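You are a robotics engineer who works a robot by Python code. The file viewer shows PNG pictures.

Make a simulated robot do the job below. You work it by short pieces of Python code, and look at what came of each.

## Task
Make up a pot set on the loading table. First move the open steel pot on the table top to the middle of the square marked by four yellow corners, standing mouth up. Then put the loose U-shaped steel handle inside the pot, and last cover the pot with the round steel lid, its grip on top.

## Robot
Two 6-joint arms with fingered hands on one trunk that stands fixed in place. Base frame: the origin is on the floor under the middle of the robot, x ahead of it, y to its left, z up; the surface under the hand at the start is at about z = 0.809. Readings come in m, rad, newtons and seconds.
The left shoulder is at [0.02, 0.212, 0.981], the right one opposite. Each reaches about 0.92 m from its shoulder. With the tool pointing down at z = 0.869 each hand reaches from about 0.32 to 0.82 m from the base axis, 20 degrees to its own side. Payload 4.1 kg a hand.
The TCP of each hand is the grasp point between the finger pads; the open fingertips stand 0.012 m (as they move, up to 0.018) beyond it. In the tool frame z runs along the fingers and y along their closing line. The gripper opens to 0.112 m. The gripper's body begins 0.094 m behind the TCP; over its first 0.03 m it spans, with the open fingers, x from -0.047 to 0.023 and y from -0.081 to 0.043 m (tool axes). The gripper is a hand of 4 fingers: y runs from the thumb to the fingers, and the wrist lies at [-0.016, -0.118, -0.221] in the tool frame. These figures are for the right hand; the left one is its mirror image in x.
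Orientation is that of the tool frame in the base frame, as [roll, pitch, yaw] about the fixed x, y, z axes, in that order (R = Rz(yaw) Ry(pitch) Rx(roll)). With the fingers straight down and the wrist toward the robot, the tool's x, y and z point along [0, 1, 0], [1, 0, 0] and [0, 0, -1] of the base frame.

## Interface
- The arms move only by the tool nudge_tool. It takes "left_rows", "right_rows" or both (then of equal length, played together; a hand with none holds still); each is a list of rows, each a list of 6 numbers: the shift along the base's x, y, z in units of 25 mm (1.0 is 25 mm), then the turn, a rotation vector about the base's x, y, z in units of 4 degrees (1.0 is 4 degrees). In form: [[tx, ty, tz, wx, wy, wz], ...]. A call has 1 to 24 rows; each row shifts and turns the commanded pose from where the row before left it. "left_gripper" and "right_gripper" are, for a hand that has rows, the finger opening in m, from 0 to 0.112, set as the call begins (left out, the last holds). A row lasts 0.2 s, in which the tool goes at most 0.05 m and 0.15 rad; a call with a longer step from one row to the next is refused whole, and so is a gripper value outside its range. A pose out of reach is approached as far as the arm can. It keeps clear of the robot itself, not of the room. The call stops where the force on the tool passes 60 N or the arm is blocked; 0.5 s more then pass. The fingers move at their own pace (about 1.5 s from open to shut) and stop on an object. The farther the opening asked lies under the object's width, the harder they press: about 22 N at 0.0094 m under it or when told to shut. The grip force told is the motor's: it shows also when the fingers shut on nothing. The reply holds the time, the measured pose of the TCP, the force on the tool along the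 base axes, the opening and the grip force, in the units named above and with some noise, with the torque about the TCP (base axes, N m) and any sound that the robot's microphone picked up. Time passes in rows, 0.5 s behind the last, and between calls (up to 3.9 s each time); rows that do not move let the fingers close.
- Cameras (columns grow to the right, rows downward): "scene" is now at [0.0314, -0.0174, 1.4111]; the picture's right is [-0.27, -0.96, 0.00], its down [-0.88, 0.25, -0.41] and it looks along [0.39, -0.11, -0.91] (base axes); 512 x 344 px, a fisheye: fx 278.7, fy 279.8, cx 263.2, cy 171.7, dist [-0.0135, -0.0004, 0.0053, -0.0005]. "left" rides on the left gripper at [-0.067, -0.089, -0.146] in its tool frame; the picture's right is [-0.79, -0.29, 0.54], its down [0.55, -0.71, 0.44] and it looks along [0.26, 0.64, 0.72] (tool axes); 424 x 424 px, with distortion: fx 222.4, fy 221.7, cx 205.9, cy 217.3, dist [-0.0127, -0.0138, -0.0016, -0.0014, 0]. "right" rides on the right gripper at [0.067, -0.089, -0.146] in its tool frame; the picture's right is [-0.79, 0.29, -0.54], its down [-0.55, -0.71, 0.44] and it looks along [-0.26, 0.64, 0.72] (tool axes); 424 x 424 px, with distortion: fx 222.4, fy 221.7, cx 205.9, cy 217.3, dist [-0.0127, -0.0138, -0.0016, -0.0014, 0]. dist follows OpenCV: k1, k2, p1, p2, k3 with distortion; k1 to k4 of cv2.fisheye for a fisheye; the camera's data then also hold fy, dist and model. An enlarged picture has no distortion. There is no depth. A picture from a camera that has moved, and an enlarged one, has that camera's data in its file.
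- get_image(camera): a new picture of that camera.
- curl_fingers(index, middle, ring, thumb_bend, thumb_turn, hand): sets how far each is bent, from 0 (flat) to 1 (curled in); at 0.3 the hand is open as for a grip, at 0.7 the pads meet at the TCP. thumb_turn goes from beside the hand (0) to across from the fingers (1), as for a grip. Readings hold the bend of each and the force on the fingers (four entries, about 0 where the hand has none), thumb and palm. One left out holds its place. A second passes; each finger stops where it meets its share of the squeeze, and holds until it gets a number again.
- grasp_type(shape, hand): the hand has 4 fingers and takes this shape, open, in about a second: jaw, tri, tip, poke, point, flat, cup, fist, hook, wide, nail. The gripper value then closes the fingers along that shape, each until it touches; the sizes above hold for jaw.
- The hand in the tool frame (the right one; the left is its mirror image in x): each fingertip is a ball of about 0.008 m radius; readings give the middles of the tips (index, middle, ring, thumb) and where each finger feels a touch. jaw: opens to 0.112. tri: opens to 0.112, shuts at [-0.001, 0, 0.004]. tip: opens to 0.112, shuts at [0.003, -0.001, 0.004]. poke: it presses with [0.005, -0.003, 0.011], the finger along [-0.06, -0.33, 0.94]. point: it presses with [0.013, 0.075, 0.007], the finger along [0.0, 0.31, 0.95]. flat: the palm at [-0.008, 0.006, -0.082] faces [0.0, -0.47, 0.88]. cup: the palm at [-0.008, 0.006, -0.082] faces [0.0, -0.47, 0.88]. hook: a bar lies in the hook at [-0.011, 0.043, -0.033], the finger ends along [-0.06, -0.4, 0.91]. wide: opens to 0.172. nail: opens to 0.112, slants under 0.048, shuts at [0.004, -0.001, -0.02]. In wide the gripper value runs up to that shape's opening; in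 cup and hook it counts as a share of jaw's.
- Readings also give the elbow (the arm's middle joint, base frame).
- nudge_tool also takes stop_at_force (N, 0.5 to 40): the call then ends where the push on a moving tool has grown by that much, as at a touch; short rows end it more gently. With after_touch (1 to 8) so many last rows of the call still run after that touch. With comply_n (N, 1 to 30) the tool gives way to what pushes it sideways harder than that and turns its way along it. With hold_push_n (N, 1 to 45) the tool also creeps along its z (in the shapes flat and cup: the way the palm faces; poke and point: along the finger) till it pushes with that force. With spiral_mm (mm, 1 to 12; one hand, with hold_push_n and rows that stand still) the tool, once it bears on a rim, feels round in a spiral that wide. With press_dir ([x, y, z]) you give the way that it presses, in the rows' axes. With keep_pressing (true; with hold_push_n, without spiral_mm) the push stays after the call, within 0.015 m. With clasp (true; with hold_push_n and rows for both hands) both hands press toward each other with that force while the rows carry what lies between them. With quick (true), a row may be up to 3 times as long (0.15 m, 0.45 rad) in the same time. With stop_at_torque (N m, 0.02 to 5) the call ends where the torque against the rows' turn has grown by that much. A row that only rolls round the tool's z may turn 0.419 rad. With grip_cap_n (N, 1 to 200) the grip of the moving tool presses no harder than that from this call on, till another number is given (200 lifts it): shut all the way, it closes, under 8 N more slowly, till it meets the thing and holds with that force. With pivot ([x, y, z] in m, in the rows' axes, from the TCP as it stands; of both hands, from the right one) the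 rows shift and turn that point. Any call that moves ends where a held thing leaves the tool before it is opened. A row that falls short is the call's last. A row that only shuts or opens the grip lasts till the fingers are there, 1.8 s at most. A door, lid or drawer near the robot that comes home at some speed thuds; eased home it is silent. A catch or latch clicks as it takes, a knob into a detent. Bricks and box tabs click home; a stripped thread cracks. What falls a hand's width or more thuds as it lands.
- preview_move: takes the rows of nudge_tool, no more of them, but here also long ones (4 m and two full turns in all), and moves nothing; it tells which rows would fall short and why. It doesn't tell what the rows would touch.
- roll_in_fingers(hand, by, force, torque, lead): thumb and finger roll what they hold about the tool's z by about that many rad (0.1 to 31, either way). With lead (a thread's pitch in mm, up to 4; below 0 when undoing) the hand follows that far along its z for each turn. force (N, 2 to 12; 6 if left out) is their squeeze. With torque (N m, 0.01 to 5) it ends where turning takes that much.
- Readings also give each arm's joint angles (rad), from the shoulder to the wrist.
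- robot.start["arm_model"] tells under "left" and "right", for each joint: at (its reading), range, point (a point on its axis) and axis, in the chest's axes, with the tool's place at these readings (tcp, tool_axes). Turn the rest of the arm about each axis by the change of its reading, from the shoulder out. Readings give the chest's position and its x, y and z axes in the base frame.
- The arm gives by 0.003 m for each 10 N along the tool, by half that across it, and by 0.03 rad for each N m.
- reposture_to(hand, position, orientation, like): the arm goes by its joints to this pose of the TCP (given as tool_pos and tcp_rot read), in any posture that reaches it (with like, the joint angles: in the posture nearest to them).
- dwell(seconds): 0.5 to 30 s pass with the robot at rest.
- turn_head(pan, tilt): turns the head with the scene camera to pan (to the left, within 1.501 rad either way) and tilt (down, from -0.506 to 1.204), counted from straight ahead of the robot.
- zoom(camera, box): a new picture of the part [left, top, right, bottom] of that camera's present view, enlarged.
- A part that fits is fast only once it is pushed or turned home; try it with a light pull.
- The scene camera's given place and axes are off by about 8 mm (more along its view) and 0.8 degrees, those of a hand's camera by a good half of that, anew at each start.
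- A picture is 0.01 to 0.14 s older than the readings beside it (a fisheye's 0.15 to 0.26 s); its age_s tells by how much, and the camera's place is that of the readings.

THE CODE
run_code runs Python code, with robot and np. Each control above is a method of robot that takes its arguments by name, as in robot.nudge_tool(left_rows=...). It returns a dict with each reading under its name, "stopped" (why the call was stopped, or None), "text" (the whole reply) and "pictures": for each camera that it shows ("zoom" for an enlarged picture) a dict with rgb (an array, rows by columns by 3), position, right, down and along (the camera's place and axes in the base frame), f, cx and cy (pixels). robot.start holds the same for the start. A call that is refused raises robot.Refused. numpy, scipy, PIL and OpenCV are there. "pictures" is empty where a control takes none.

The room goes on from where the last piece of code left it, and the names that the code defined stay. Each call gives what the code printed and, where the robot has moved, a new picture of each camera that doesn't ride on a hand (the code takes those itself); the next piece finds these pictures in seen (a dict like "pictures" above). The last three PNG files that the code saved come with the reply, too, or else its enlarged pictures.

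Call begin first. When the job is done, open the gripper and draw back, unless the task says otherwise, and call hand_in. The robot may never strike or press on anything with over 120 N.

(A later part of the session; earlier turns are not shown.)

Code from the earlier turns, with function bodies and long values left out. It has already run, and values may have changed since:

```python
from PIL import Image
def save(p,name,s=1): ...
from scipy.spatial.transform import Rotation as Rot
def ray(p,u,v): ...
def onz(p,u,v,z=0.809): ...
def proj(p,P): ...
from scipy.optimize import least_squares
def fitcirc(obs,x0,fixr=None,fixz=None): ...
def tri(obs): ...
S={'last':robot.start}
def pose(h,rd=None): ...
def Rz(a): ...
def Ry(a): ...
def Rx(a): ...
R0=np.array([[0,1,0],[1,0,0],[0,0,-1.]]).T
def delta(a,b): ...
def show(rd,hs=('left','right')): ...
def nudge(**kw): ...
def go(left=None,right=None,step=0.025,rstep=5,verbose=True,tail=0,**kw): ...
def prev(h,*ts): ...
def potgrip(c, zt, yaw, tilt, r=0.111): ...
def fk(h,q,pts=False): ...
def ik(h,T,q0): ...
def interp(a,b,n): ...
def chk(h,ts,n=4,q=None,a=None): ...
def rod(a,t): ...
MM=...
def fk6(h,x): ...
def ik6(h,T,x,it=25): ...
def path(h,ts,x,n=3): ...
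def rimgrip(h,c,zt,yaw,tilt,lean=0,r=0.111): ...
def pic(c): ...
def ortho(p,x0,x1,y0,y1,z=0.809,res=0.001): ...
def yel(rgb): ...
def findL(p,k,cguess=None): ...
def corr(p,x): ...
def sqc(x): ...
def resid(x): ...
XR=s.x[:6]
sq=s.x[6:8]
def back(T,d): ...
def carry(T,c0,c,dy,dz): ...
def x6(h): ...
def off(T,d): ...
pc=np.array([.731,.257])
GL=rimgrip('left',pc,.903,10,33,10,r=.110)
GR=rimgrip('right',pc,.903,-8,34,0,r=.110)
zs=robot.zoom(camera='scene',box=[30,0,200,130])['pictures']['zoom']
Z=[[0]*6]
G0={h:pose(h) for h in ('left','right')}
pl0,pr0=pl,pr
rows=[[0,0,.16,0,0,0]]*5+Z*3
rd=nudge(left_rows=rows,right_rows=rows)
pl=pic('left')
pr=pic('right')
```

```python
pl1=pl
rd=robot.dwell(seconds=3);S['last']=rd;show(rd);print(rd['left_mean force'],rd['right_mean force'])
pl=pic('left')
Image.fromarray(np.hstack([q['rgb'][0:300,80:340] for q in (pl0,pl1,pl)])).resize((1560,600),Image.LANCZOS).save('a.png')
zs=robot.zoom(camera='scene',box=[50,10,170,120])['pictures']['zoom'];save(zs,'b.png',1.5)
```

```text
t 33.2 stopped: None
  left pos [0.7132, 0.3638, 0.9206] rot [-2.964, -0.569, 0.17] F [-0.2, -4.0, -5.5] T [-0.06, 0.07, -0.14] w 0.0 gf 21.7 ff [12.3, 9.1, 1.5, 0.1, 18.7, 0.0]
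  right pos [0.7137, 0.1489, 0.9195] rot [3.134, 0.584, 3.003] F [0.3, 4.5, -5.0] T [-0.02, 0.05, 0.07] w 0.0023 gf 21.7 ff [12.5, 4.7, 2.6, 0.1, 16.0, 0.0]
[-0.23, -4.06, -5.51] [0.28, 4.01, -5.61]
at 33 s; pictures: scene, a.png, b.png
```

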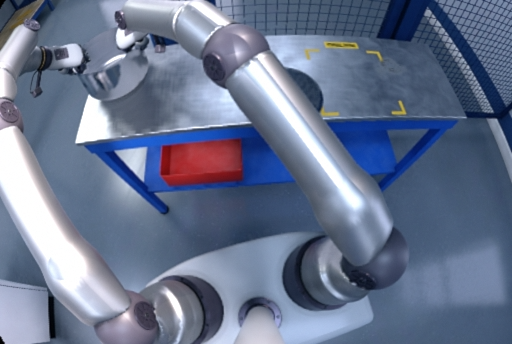

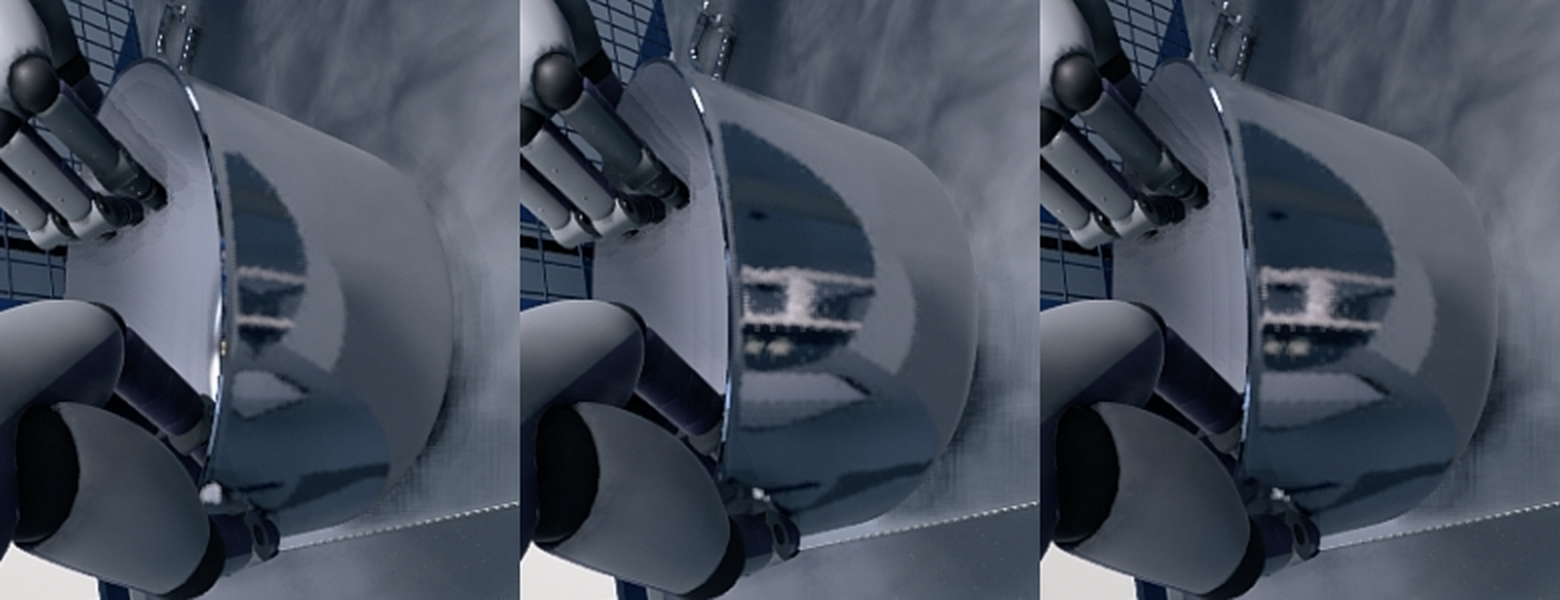

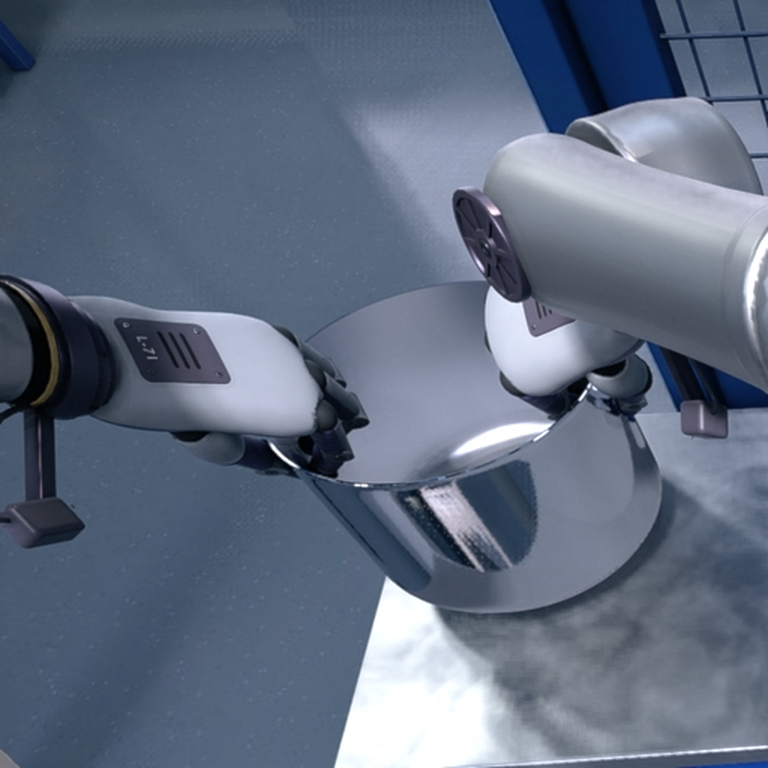

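```python
rows=[[-.08,-.06,.2,0,0,0]]*8+Z*3
print(robot.preview_move(left_rows=rows,right_rows=rows)['text'])
rd=nudge(left_rows=rows,right_rows=rows);show(rd);print(rd['left_mean force'],rd['right_mean force'])
pl2=pic('left');pr2=pic('right')
Image.fromarray(np.hstack([q['rgb'][0:300,80:340] for q in (pl0,pl1,pl2)])).resize((1560,600),Image.LANCZOS).save('a.png')
save(pr2,'b.png',2)
```

```text
every row is in reach
left fingertips at the last pose, as now bent (base frame): [[0.696, 0.348, 0.954], [0.711, 0.349, 0.965], [0.724, 0.348, 0.978], [0.697, 0.362, 0.962]]
right fingertips at the last pose, as now bent (base frame): [[0.697, 0.145, 0.957], [0.712, 0.145, 0.967], [0.726, 0.145, 0.981], [0.7, 0.13, 0.962]]
t 35.5 stopped: None
  left pos [0.6973, 0.3523, 0.9616] rot [-2.962, -0.569, 0.169] F [-0.2, -4.2, -6.6] T [-0.05, 0.1, -0.18] w 0.0 gf 22.2 ff [10.8, 9.4, 1.6, 0.0, 18.0, 0.0]
  right pos [0.6982, 0.1361, 0.9596] rot [3.138, 0.587, 3.008] F [0.3, 3.2, -5.5] T [0.0, 0.03, 0.05] w 0.0023 gf 22.0 ff [12.2, 4.4, 2.6, 0.1, 15.9, 0.0]
[-0.38, -3.66, -5.51] [0.56, 3.68, -5.31]
at 36 s; pictures: scene, a.png, b.png
```

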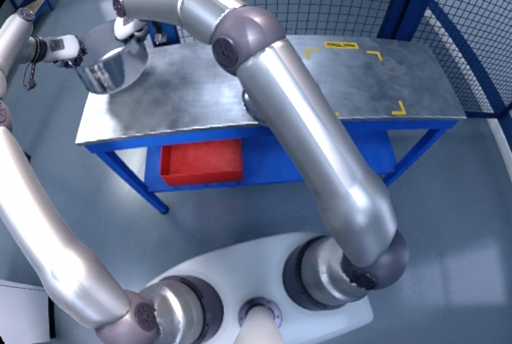

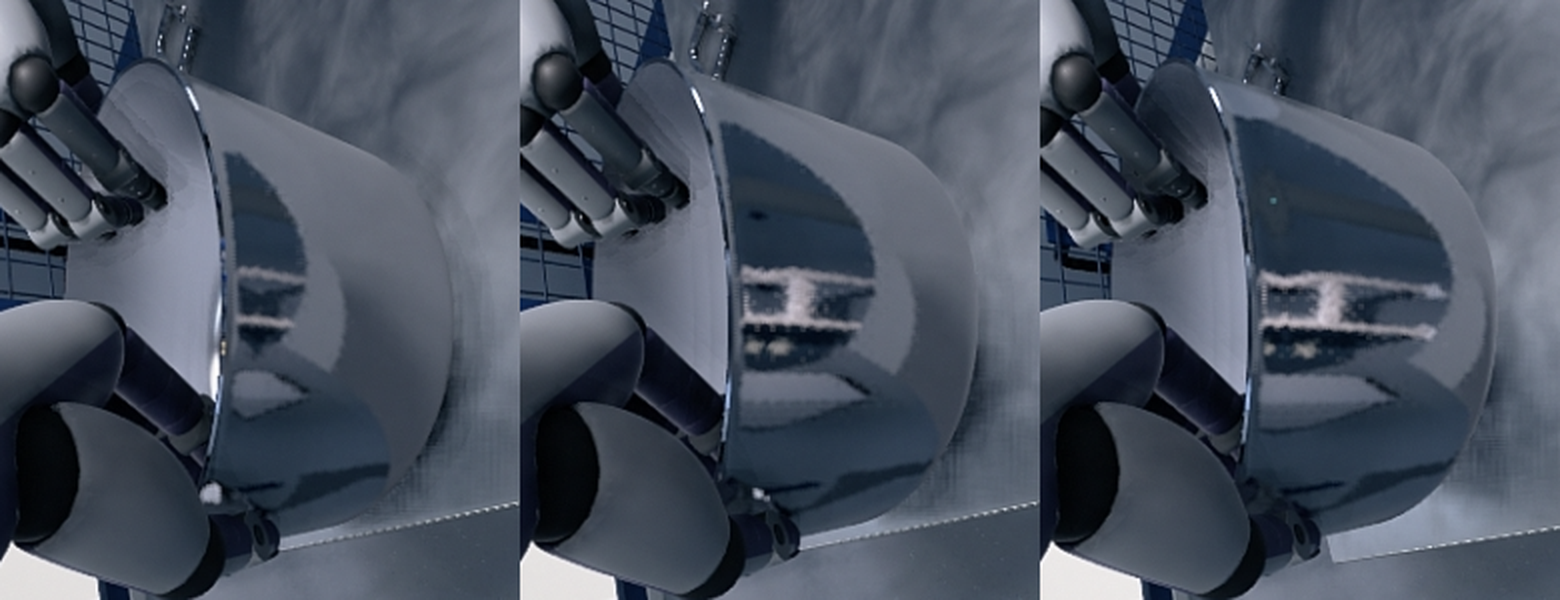

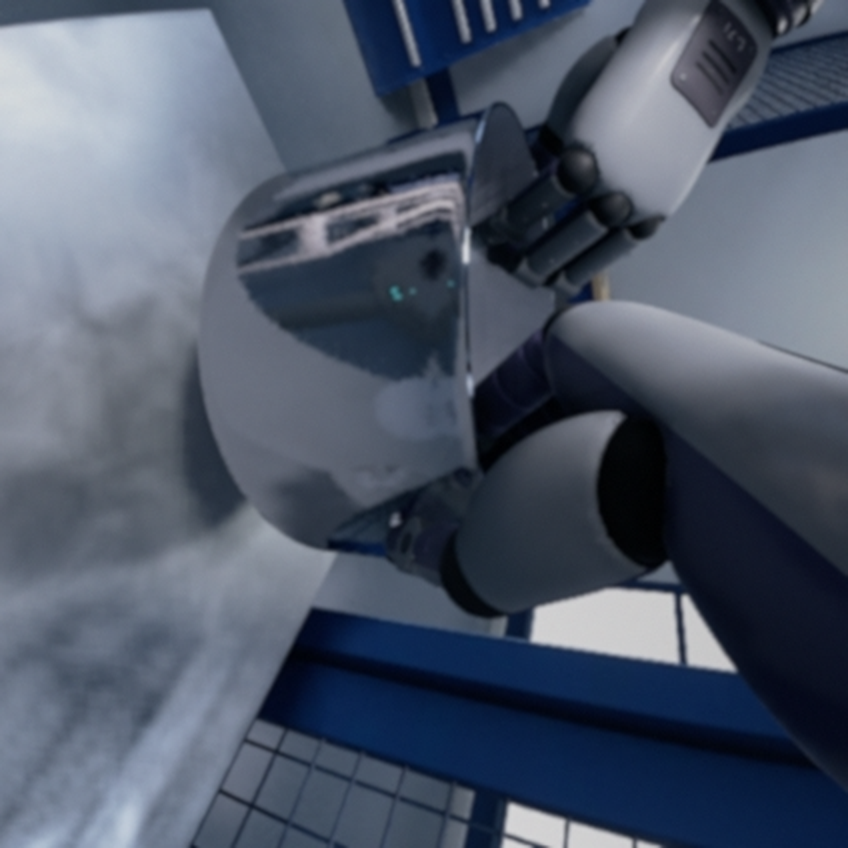

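```python
st=np.array([pc[0]-.016,pc[1]-.012,.06,0.])
def stpose(h,s): return carry(G0[h],pc,s[:2],s[3],s[2])
def crow(s0,s1,n,ease=True):
    u=np.linspace(0,1,n+1)
    if ease: u=0.5*u+0.5*(1-np.cos(np.pi*u))/2
    return {h+'_rows':[delta(stpose(h,s0+(s1-s0)*a),stpose(h,s0+(s1-s0)*b)).tolist() for a,b in zip(u[:-1],u[1:])] for h in G0}
def cmove(s1,n,tail=3,**kw):
    global st
    s1=np.array(s1,float);a=crow(st,s1,n)
    a={k:v+Z*tail for k,v in a.items()}
    t=robot.preview_move(**a)['text'];print(t.split('\n')[0])
    if not t.startswith('every row'): print(t);return None
    rd=nudge(**a,**kw);show(rd);print(rd.get('left_mean force'),rd.get('right_mean force'))
    if not rd['stopped']: st=s1
    return rd
rd=cmove([.69,.19,.088,-1],10)
if rd and not rd['stopped']: rd=cmove([.625,-.03,.088,-5],21)
pl3=pic('left');save(pl3,'a.png',2)
```

```text
every row is in reach
t 38.2 stopped: None
  left pos [0.6724, 0.2986, 0.9875] rot [-2.962, -0.57, 0.152] F [-0.6, -4.9, -5.5] T [-0.03, 0.09, -0.15] w 0.0 gf 21.9 ff [11.3, 10.5, 1.2, 0.0, 18.3, 0.0]
  right pos [0.671, 0.0813, 0.9907] rot [3.14, 0.59, 2.992] F [0.7, 4.0, -5.4] T [0.0, 0.06, 0.08] w 0.0027 gf 22.1 ff [12.3, 5.1, 3.0, 0.0, 15.6, 0.0]
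[-0.61, -5.0, -5.49] [0.38, 4.45, -5.7]
every row is in reach
t 43.1 stopped: None
  left pos [0.6166, 0.0775, 0.9905] rot [-2.966, -0.569, 0.081] F [-1.4, -7.1, -5.9] T [-0.01, 0.07, -0.2] w 0.0 gf 21.9 ff [11.3, 12.1, 2.0, 0.0, 17.7, 0.0]
  right pos [0.6005, -0.137, 0.9875] rot [3.141, 0.591, 2.925] F [0.5, 7.3, -5.4] T [-0.05, 0.05, 0.06] w 0.0021 gf 21.7 ff [13.0, 5.0, 3.3, 0.0, 13.8, 0.1]
[-1.21, -7.9, -5.71] [1.1, 7.61, -5.71]
at 43 s; pictures: scene, a.png
```

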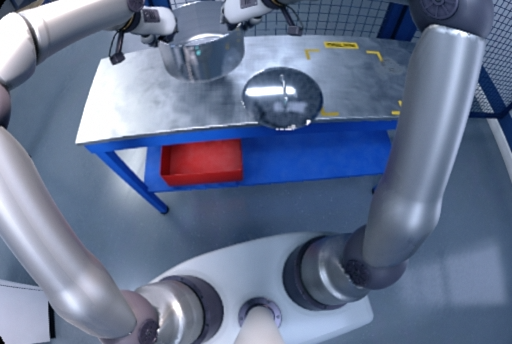

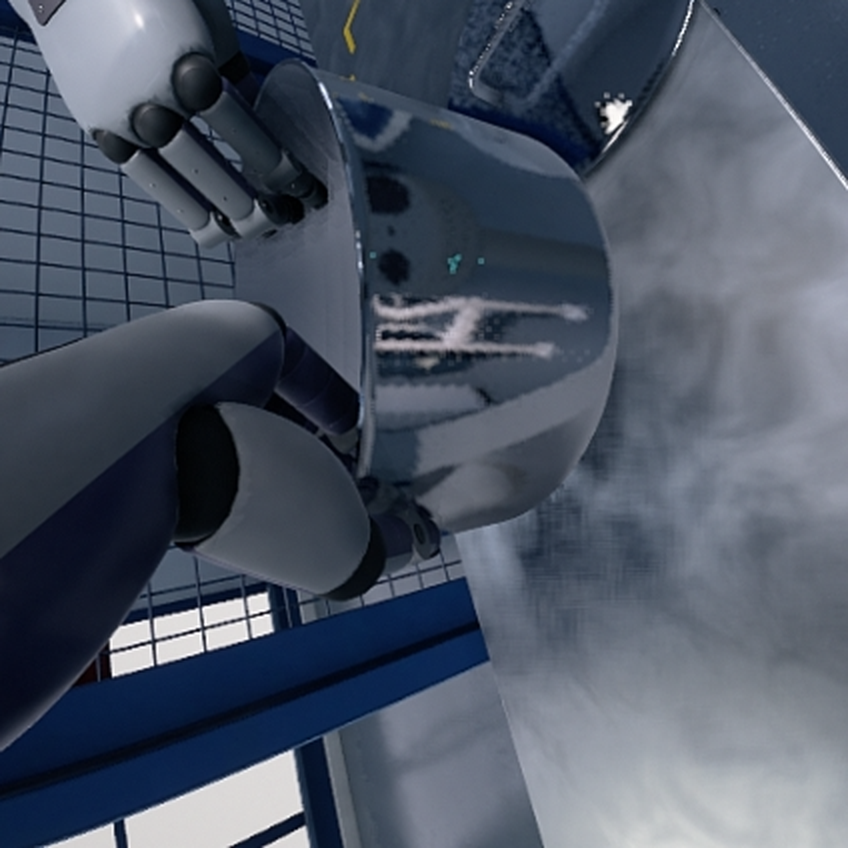

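```python
def relieve(d):
    u=pose('left')[0]-pose('right')[0];u/=np.linalg.norm(u)
    rd=nudge(left_rows=[[*(-u*d/.025),0,0,0]]+Z*3,right_rows=[[*(u*d/.025),0,0,0]]+Z*3)
    print('relieved',rd.get('left_mean force'),rd.get('right_mean force'))
relieve(.001)
rd=cmove([.575,-.25,.088,-8],21)
if rd and not rd['stopped'] and abs(rd['left_mean force'][1])<10:
    rd=cmove([sq[0],sq[1]-.003,.088,-10],21)
pl3=pic('left');pr3=pic('right');save(pl3,'a.png',2);save(pr3,'b.png',2)
```

```text
relieved [-1.03, -5.81, -5.36] [1.08, 5.38, -5.43]
every row is in reach
t 48.9 stopped: None
  left pos [0.5728, -0.1404, 0.9872] rot [-2.961, -0.574, 0.028] F [-2.4, -7.4, -4.8] T [-0.01, 0.09, -0.21] w 0.0 gf 21.5 ff [10.6, 12.2, 2.1, 0.1, 17.6, 0.1]
  right pos [0.5434, -0.3542, 0.9888] rot [3.131, 0.588, 2.867] F [2.1, 6.9, -5.7] T [-0.03, 0.02, 0.06] w 0.002 gf 21.8 ff [12.3, 5.2, 3.6, 0.0, 13.9, 0.0]
[-1.68, -7.06, -5.64] [1.4, 7.37, -5.47]
every row is in reach
t 53.8 stopped: None
  left pos [0.5073, -0.3501, 0.9875] rot [-2.961, -0.572, -0.005] F [-0.9, -4.6, -6.4] T [0.01, 0.06, -0.14] w 0.0 gf 22.2 ff [9.9, 11.7, 1.1, 0.0, 17.7, 0.1]
  right pos [0.474, -0.5637, 0.9877] rot [3.131, 0.591, 2.838] F [1.3, 4.5, -5.6] T [-0.02, 0.0, 0.09] w 0.002 gf 22.3 ff [11.5, 4.4, 3.2, 0.0, 14.1, 0.1]
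[-1.36, -4.75, -5.39] [0.89, 5.13, -5.81]
at 54 s; pictures: scene, a.png, b.png
```

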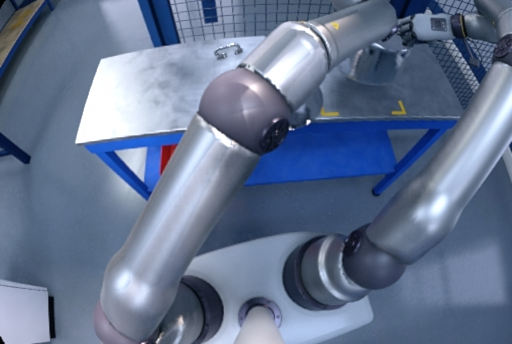

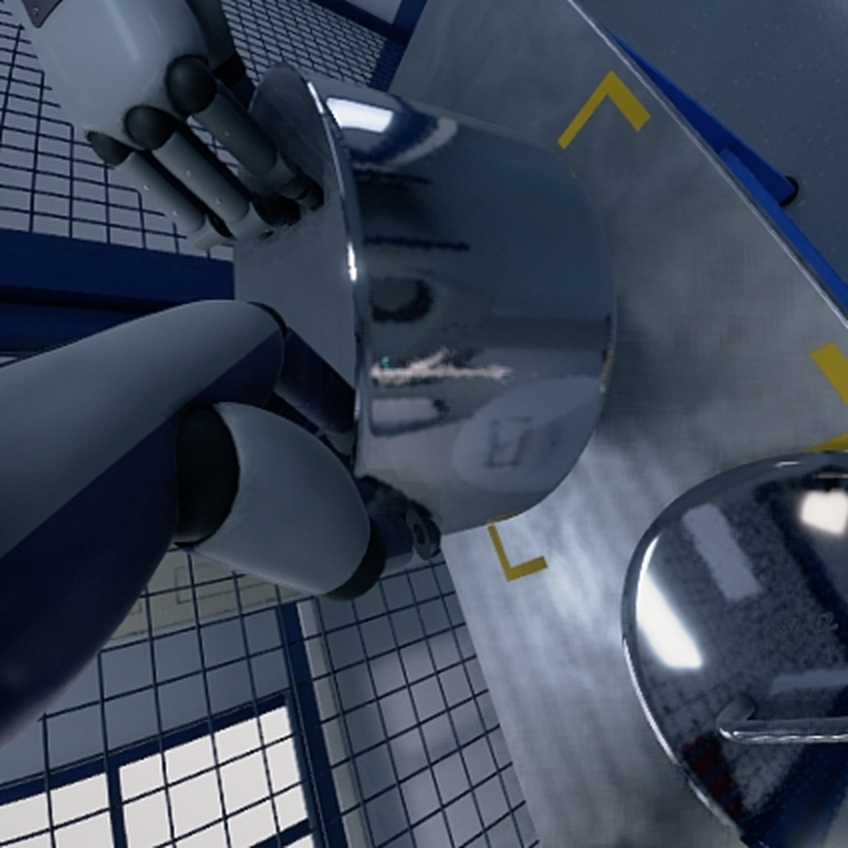

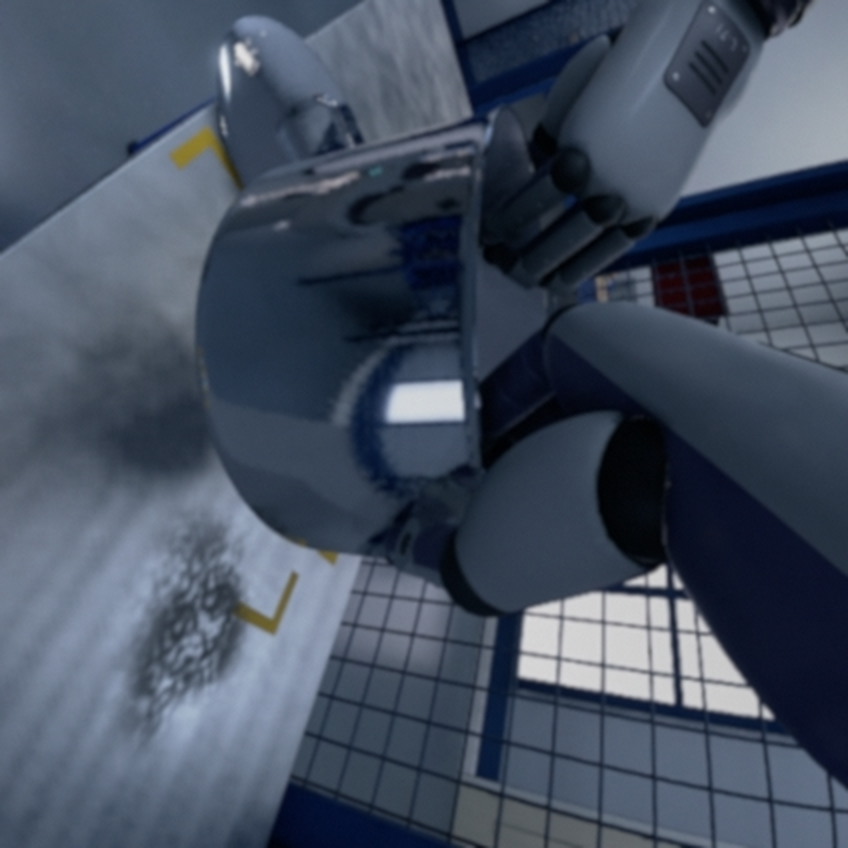

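```python
def fittilt(obs,x0,r=.111):
    def res(x):
        n=Rot.from_euler('xy',x[3:5]).as_matrix();a=np.linspace(0,2*np.pi,720)
        P=x[:3]+r*(np.cos(a)[:,None]*n[:,0]+np.sin(a)[:,None]*n[:,1]);o=[]
        for p,pts in obs:
            uv=proj(p,P);A=uv[:-1];B=uv[1:]
            for q in pts:
                t=np.clip(((q-A)*(B-A)).sum(1)/(((B-A)**2).sum(1)+1e-9),0,1)
                o.append(np.linalg.norm(A+t[:,None]*(B-A)-q,axis=1).min())
        return np.array(o)
    s=least_squares(res,x0,x_scale=.01,diff_step=None);return s.x,np.std(s.fun)
rl=[np.array(q)/2-.25 for q in [(285,65),(265,78),(253,102),(234,270),(306,78),(328,125),(345,190),(358,280),(364,380),(362,450)]]
rr=[np.array(q)/2-.25 for q in [(502,108),(520,130),(485,130),(474,200),(469,300),(472,400),(477,455)]]
xx,e=fittilt([(pl3,rl),(corr(pr3,XR),rr)],np.array([sq[0],sq[1],1.02,0.02,.1]));print(xx,np.degrees(xx[3:]),e)
n=Rot.from_euler('xy',xx[3:5]).as_matrix()[:,2];print('normal',n,'bottom centre',xx[:3]-n*.128)
```

```text
[ 0.5102 -0.4616  1.0187  0.0029  0.1125] [0.1679 6.4471] 0.5662246530312425
normal [ 0.1123 -0.0029  0.9937] bottom centre [ 0.4959 -0.4612  0.8915]
at 54 s; pictures: none, as the robot has not moved
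```

```python
u=pose('left')[0]-pose('right')[0];u/=np.linalg.norm(u)
n=14
rows=[[.001/.025/n,.003/.025/n,-.055/.025/n,*(-u*6/4/n)]]*n+Z*3
t=robot.preview_move(left_rows=rows,right_rows=rows)['text'];print(t)
if t.startswith('every'):
    rd=nudge(left_rows=rows,right_rows=rows);show(rd);print(rd['left_mean force'],rd['right_mean force'],rd['left_joint angles'])
pl3=pic('left');pr3=pic('right');save(pl3,'a.png',2);save(pr3,'b.png',2)
```

```text
every row is in reach
left fingertips at the last pose, as now bent (base frame): [[0.509, -0.352, 0.928], [0.522, -0.353, 0.94], [0.534, -0.356, 0.955], [0.511, -0.339, 0.935]]
right fingertips at the last pose, as now bent (base frame): [[0.475, -0.552, 0.93], [0.488, -0.555, 0.942], [0.5, -0.556, 0.957], [0.475, -0.567, 0.935]]
t 57.4 stopped: None
  left pos [0.5088, -0.3472, 0.9318] rot [-2.987, -0.672, 0.009] F [-0.5, -4.0, -5.0] T [0.02, 0.12, -0.15] w 0.0 gf 22.0 ff [10.2, 11.5, 1.0, 0.0, 17.9, 0.0]
  right pos [0.4758, -0.5604, 0.9353] rot [3.117, 0.693, 2.823] F [1.0, 4.9, -5.4] T [-0.05, 0.06, 0.08] w 0.0021 gf 21.8 ff [11.8, 4.2, 3.1, 0.1, 14.5, 0.0]
[-1.33, -5.34, -5.57] [1.19, 5.08, -5.76] [-1.005, 1.145, 0.0, 1.253, -1.058, 0.426, 0.077]
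at 57 s; pictures: scene, a.png, b.png
```

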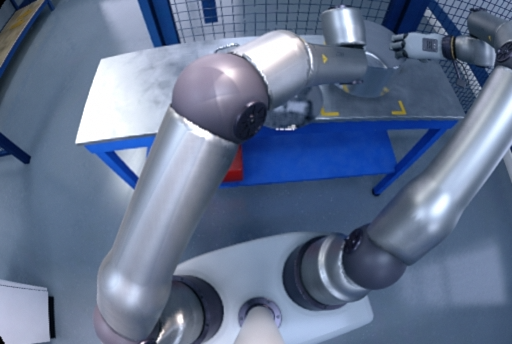

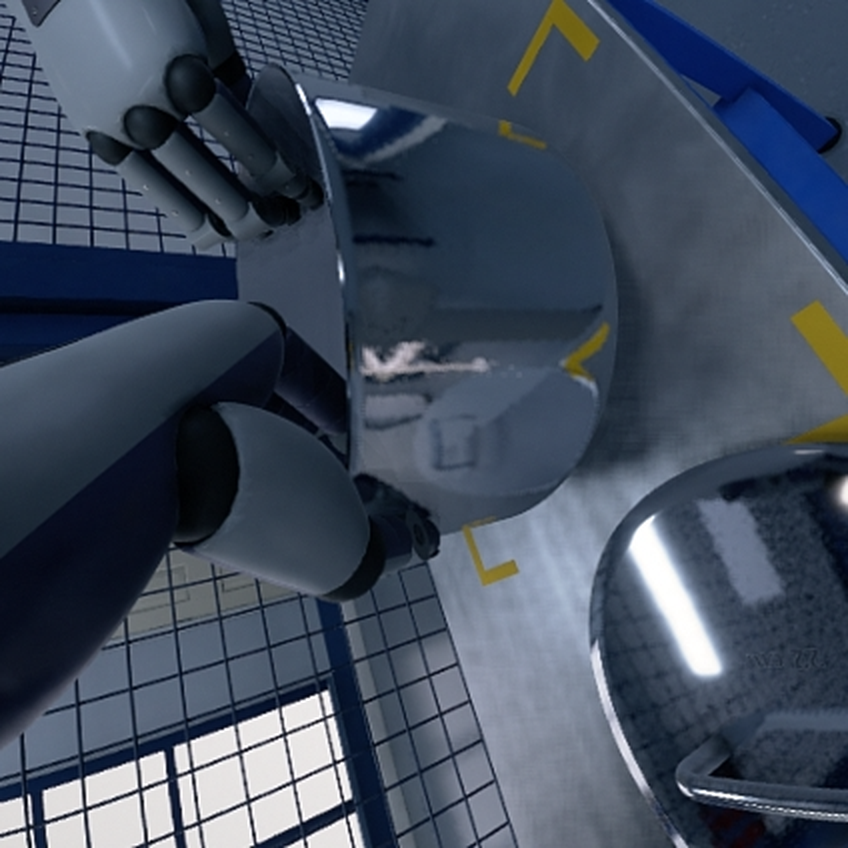

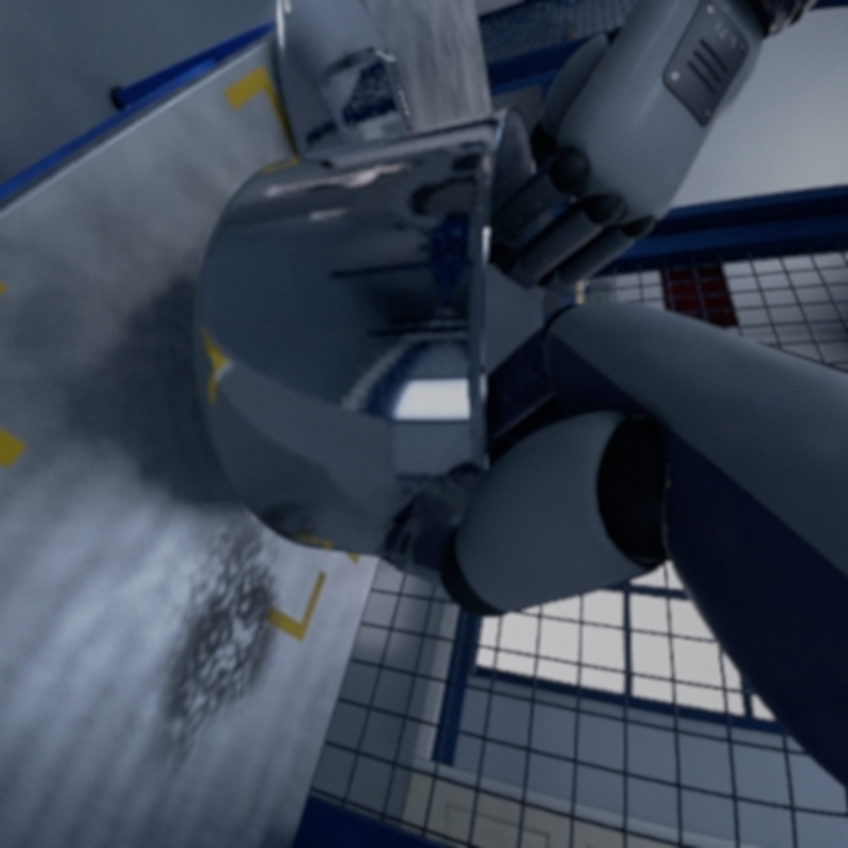

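```python
def both(d,n,tail=3,**kw):
    rows=[[*(np.array(d)/.025/n),0,0,0]]*n+Z*tail
    rd=nudge(left_rows=rows,right_rows=rows,**kw)
    print(rd['stopped'],rd['left_tool_pos'],rd['right_tool_pos'],rd.get('left_mean force'),rd.get('right_mean force'))
    return rd
both([.003,-.0005,-.018],6)
for i in range(8):
    fz=S['last']['left_mean force'][2]+S['last']['right_mean force'][2]
    if fz>-1.0:break
    both([-.0012 if fz>-9.8 else 0,0,-.003 if fz<-5 else -.0015],2)
pl3=pic('left');pr3=pic('right');save(pl3,'a.png',2);save(pr3,'b.png',2)
```

```text
None [0.5124, -0.3477, 0.9158] [0.4783, -0.5595, 0.9174] [-1.64, -4.64, -6.07] [1.17, 4.7, -5.34]
None [0.5125, -0.348, 0.913] [0.4781, -0.5611, 0.9133] [-1.05, -5.8, -5.83] [1.22, 5.7, -5.62]
None [0.5119, -0.3487, 0.9085] [0.4775, -0.5609, 0.9103] [-1.68, -5.69, -5.77] [1.28, 6.03, -5.96]
None [0.5118, -0.3488, 0.9066] [0.4774, -0.5609, 0.9083] [-1.85, -5.38, -5.3] [1.27, 5.77, -4.97]
None [0.5123, -0.3498, 0.906] [0.4791, -0.5603, 0.9045] [-1.68, -4.84, -5.12] [1.37, 5.66, -4.49]
None [0.5111, -0.3486, 0.9034] [0.4781, -0.5603, 0.9037] [-1.99, -5.1, -0.89] [2.9, 5.25, -0.77]
None [0.5099, -0.3468, 0.903] [0.4777, -0.5602, 0.9032] [-0.23, -3.7, 1.17] [4.16, 4.8, 3.23]
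at 66 s; pictures: scene, a.png, b.png
```

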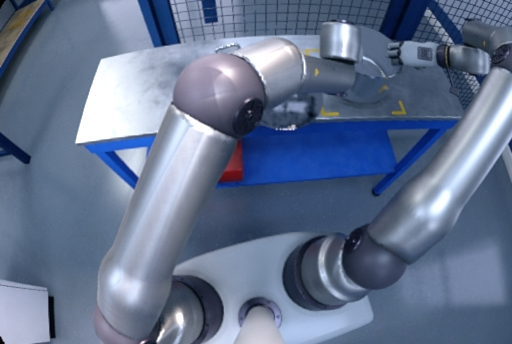

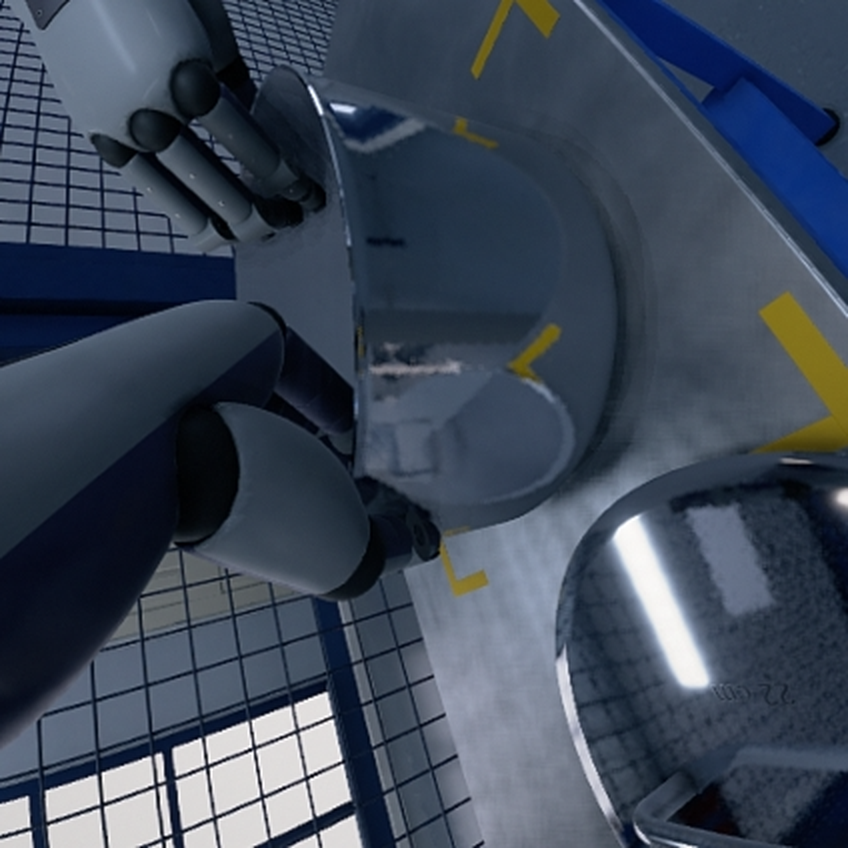

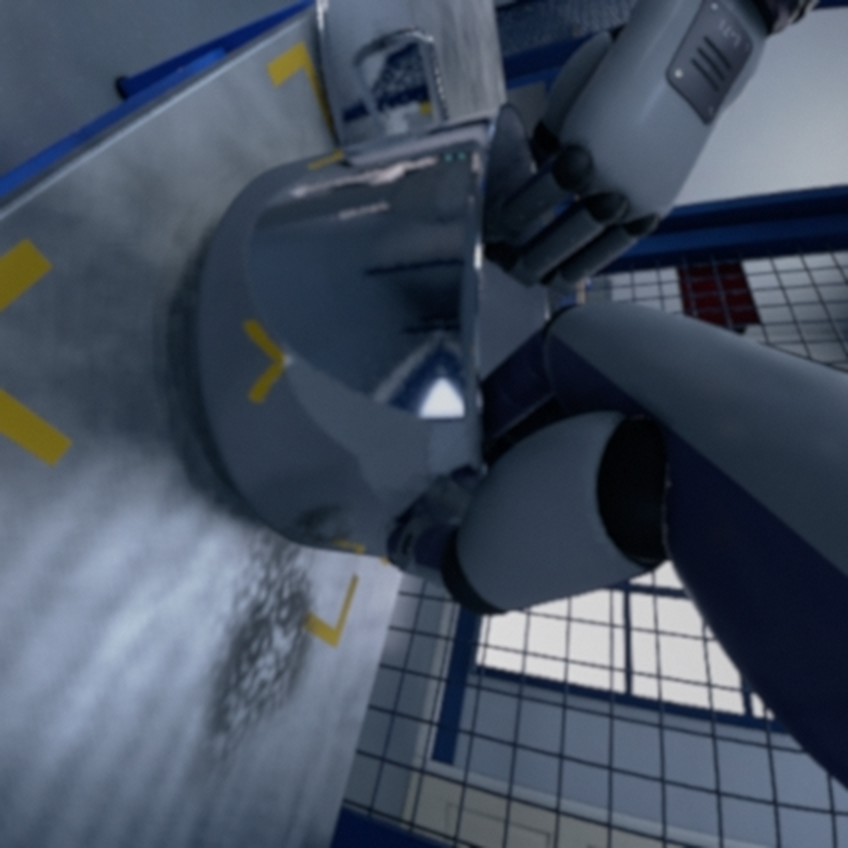

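```python
rd=nudge(left_rows=Z*6,right_rows=Z*6,left_gripper=0.05,right_gripper=0.05);show(rd)
rows=[[-.04,0,.3,0,0,0]]*15
t=robot.preview_move(left_rows=rows,right_rows=rows)['text'];print(t)
if t.startswith('every'):
    rd=nudge(left_rows=rows,right_rows=rows,stop_at_force=4);show(rd)
pl4=pic('left');pr4=pic('right');save(pl4,'a.png',2);save(pr4,'b.png',2)
```

```text
t 69.5 stopped: None
  left pos [0.5101, -0.3472, 0.9035] rot [-2.989, -0.675, 0.017] F [0.2, 0.0, -1.0] T [-0.02, 0.02, 0.0] w 0.0501 gf 0.1 ff [0.0, 0.0, 0.1, 0.0, 0.0, 0.0]
  right pos [0.4781, -0.5599, 0.9034] rot [3.112, 0.701, 2.818] F [0.3, 0.8, 0.1] T [-0.04, 0.02, -0.01] w 0.0497 gf 0.1 ff [0.1, 0.0, 0.1, 0.0, 0.0, 0.1]
every row is in reach
left fingertips at the last pose, as now bent (base frame): [[0.495, -0.378, 1.002], [0.511, -0.377, 1.014], [0.524, -0.379, 1.03], [0.494, -0.312, 1.017]]
right fingertips at the last pose, as now bent (base frame): [[0.467, -0.53, 1.006], [0.481, -0.534, 1.02], [0.493, -0.537, 1.036], [0.452, -0.595, 1.012]]
t 74.4 stopped: None
  left pos [0.4955, -0.3454, 1.0143] rot [-2.989, -0.675, 0.015] F [0.4, 0.4, -0.4] T [-0.02, 0.0, -0.02] w 0.0502 gf 0.1 ff [0.0, 0.0, 0.0, 0.1, 0.1, 0.0]
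  right pos [0.4601, -0.5616, 1.0147] rot [3.115, 0.693, 2.821] F [0.2, -0.2, 0.1] T [0.0, -0.02, 0.0] w 0.0497 gf 0.0 ff [0.0, 0.0, 0.0, 0.0, 0.0, 0.0]
at 74 s; pictures: scene, a.png, b.png
```

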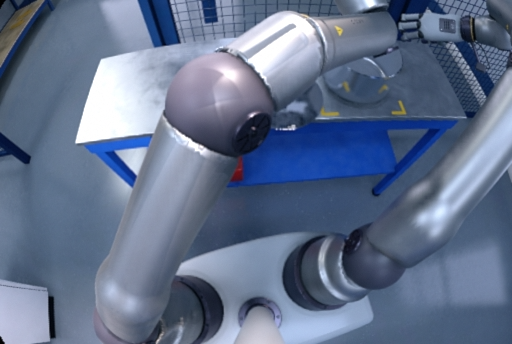

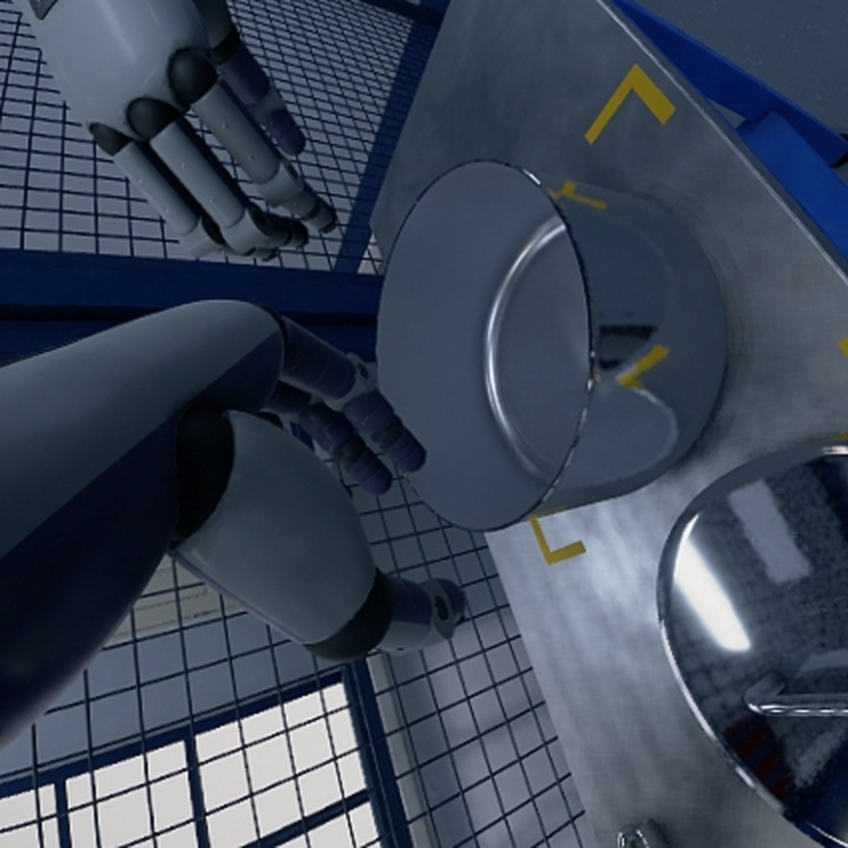

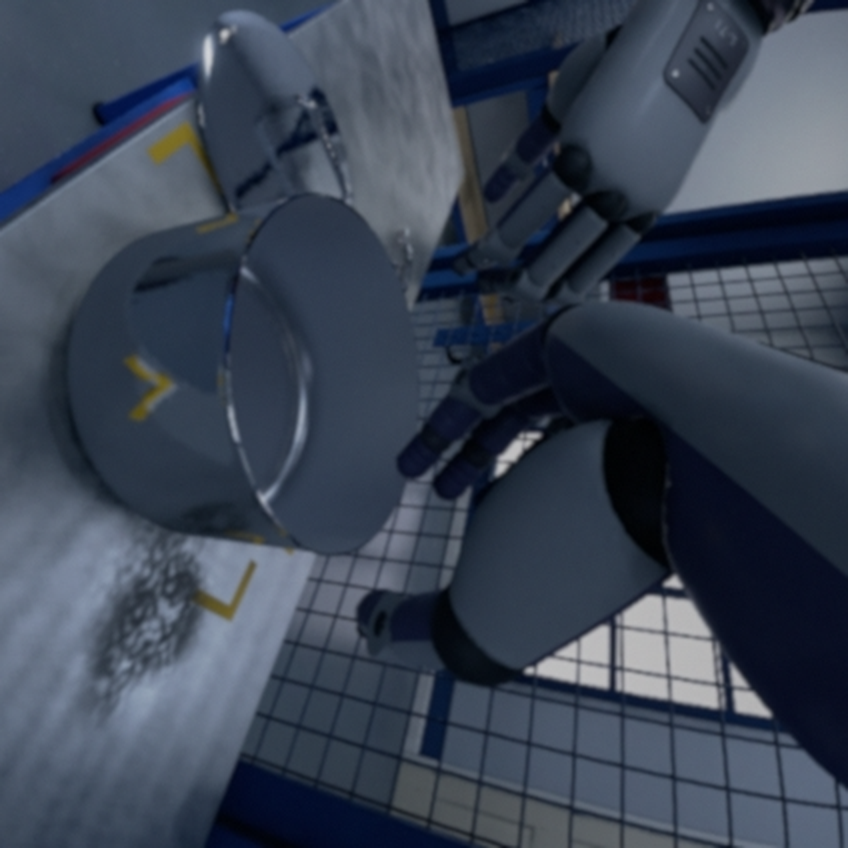

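```python
rl4=[np.array(q)/2-.25 for q in [(488,160),(440,180),(398,240),(378,330),(380,390),(425,503),(480,531),(535,510),(575,440),(593,360),(583,270),(552,195),(520,168)]]
rr4=[np.array(q)/2-.25 for q in [(312,195),(270,215),(240,270),(224,370),(237,450),(275,520),(330,553),(380,530),(417,400),(405,290),(365,220)]]
print(fitcirc([(pl4,rl4),(corr(pr4,XR),rr4)],[.51,-.456,.94,.11]))
print(fitcirc([(pl4,rl4)],[.51,-.456,.94,.11],fixr=.111))
print(fitcirc([(corr(pr4,XR),rr4)],[.51,-.456,.94,.11],fixr=.111))
def rep(h,ts,n=6):
    X,e=path(h,[pose(h)]+ts,x6(h),n=n);rg=MM[h]['rg']; mg=np.minimum(X-rg[:,0],rg[:,1]-X).min(0)
    print(h,'e %.4f q5min %.2f q3min %.2f marg %.2f'%(e,np.abs(X[:,4]).min(),X[:,2].min(),mg[[0,1,3,4,5]].min()));print(np.round(X[::n],2))
TL=[(np.array([.52,-.22,1.06]),Rz(15)@Ry(-15)@Rz(-70)@R0),(np.array([.55,.10,1.06]),Rz(-15)@R0)]
rep('left',TL);print(prev('left',*TL))
```

```text
(array([ 0.5085, -0.4564,  0.938 ,  0.1104]), np.float64(0.0014617584276462633))
(array([ 0.5088, -0.4569,  0.9376,  0.111 ]), np.float64(0.0005538793413505247))
(array([ 0.5105, -0.4552,  0.9367,  0.111 ]), np.float64(0.0019984999893606836))
left e 0.0001 q5min 0.57 q3min 1.06 marg 0.97
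[[-1.07  1.09  1.06 -0.74  0.62 -0.24]
 [-0.91  0.8   1.3  -0.59  0.61  0.18]
 [-0.48  0.37  1.72 -0.68  0.65  0.58]]
every row is in reach
left fingertips at the last pose, as now bent (base frame): [[0.579, 0.082, 1.056], [0.584, 0.101, 1.055], [0.591, 0.12, 1.06], [0.518, 0.108, 1.058]]
at 74 s; pictures: scene
```

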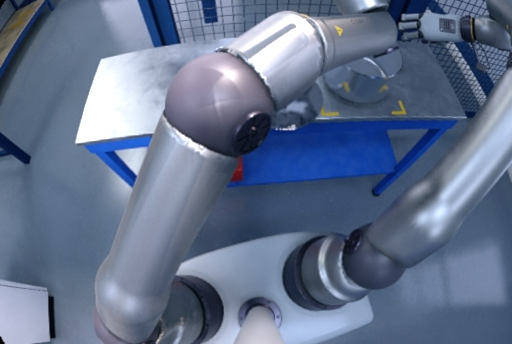

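```python
pot=np.array([.509,-.456])
go(left=TL[0],step=.025,verbose=False)
pl5=pic('left')
go(left=(np.array([.62,.06,1.0]),Rz(-15)@R0),step=.025)
pl6=pic('left');save(pl6,'a.png',2)
uv=proj(pl6,[.72,-.10,.815])[0];print(uv)
zh=robot.zoom(camera='left',box=[int(uv[0]-55),int(uv[1]-55),int(uv[0]+55),int(uv[1]+55)])['pictures']['zoom'];save(zh,'b.png',2)
zs=robot.zoom(camera='scene',box=[200,20,260,80])['pictures']['zoom'];save(zs,'c.png',1.5)
```

```text
t 79.6 stopped: None
  left pos [0.6207, 0.0612, 0.9989] rot [-3.136, -0.001, 1.309] F [1.0, 0.8, -0.6] T [0.0, 0.02, -0.02] w 0.0502 gf 0.1 ff [0.0, 0.1, 0.0, 0.1, 0.1, 0.0]
  err left [-0.7 -1.2  1.1] mm [-0.1383 -0.2947 -0.0003] deg
[304.08  185.379]
at 80 s; pictures: scene, a.png, b.png, c.png
```

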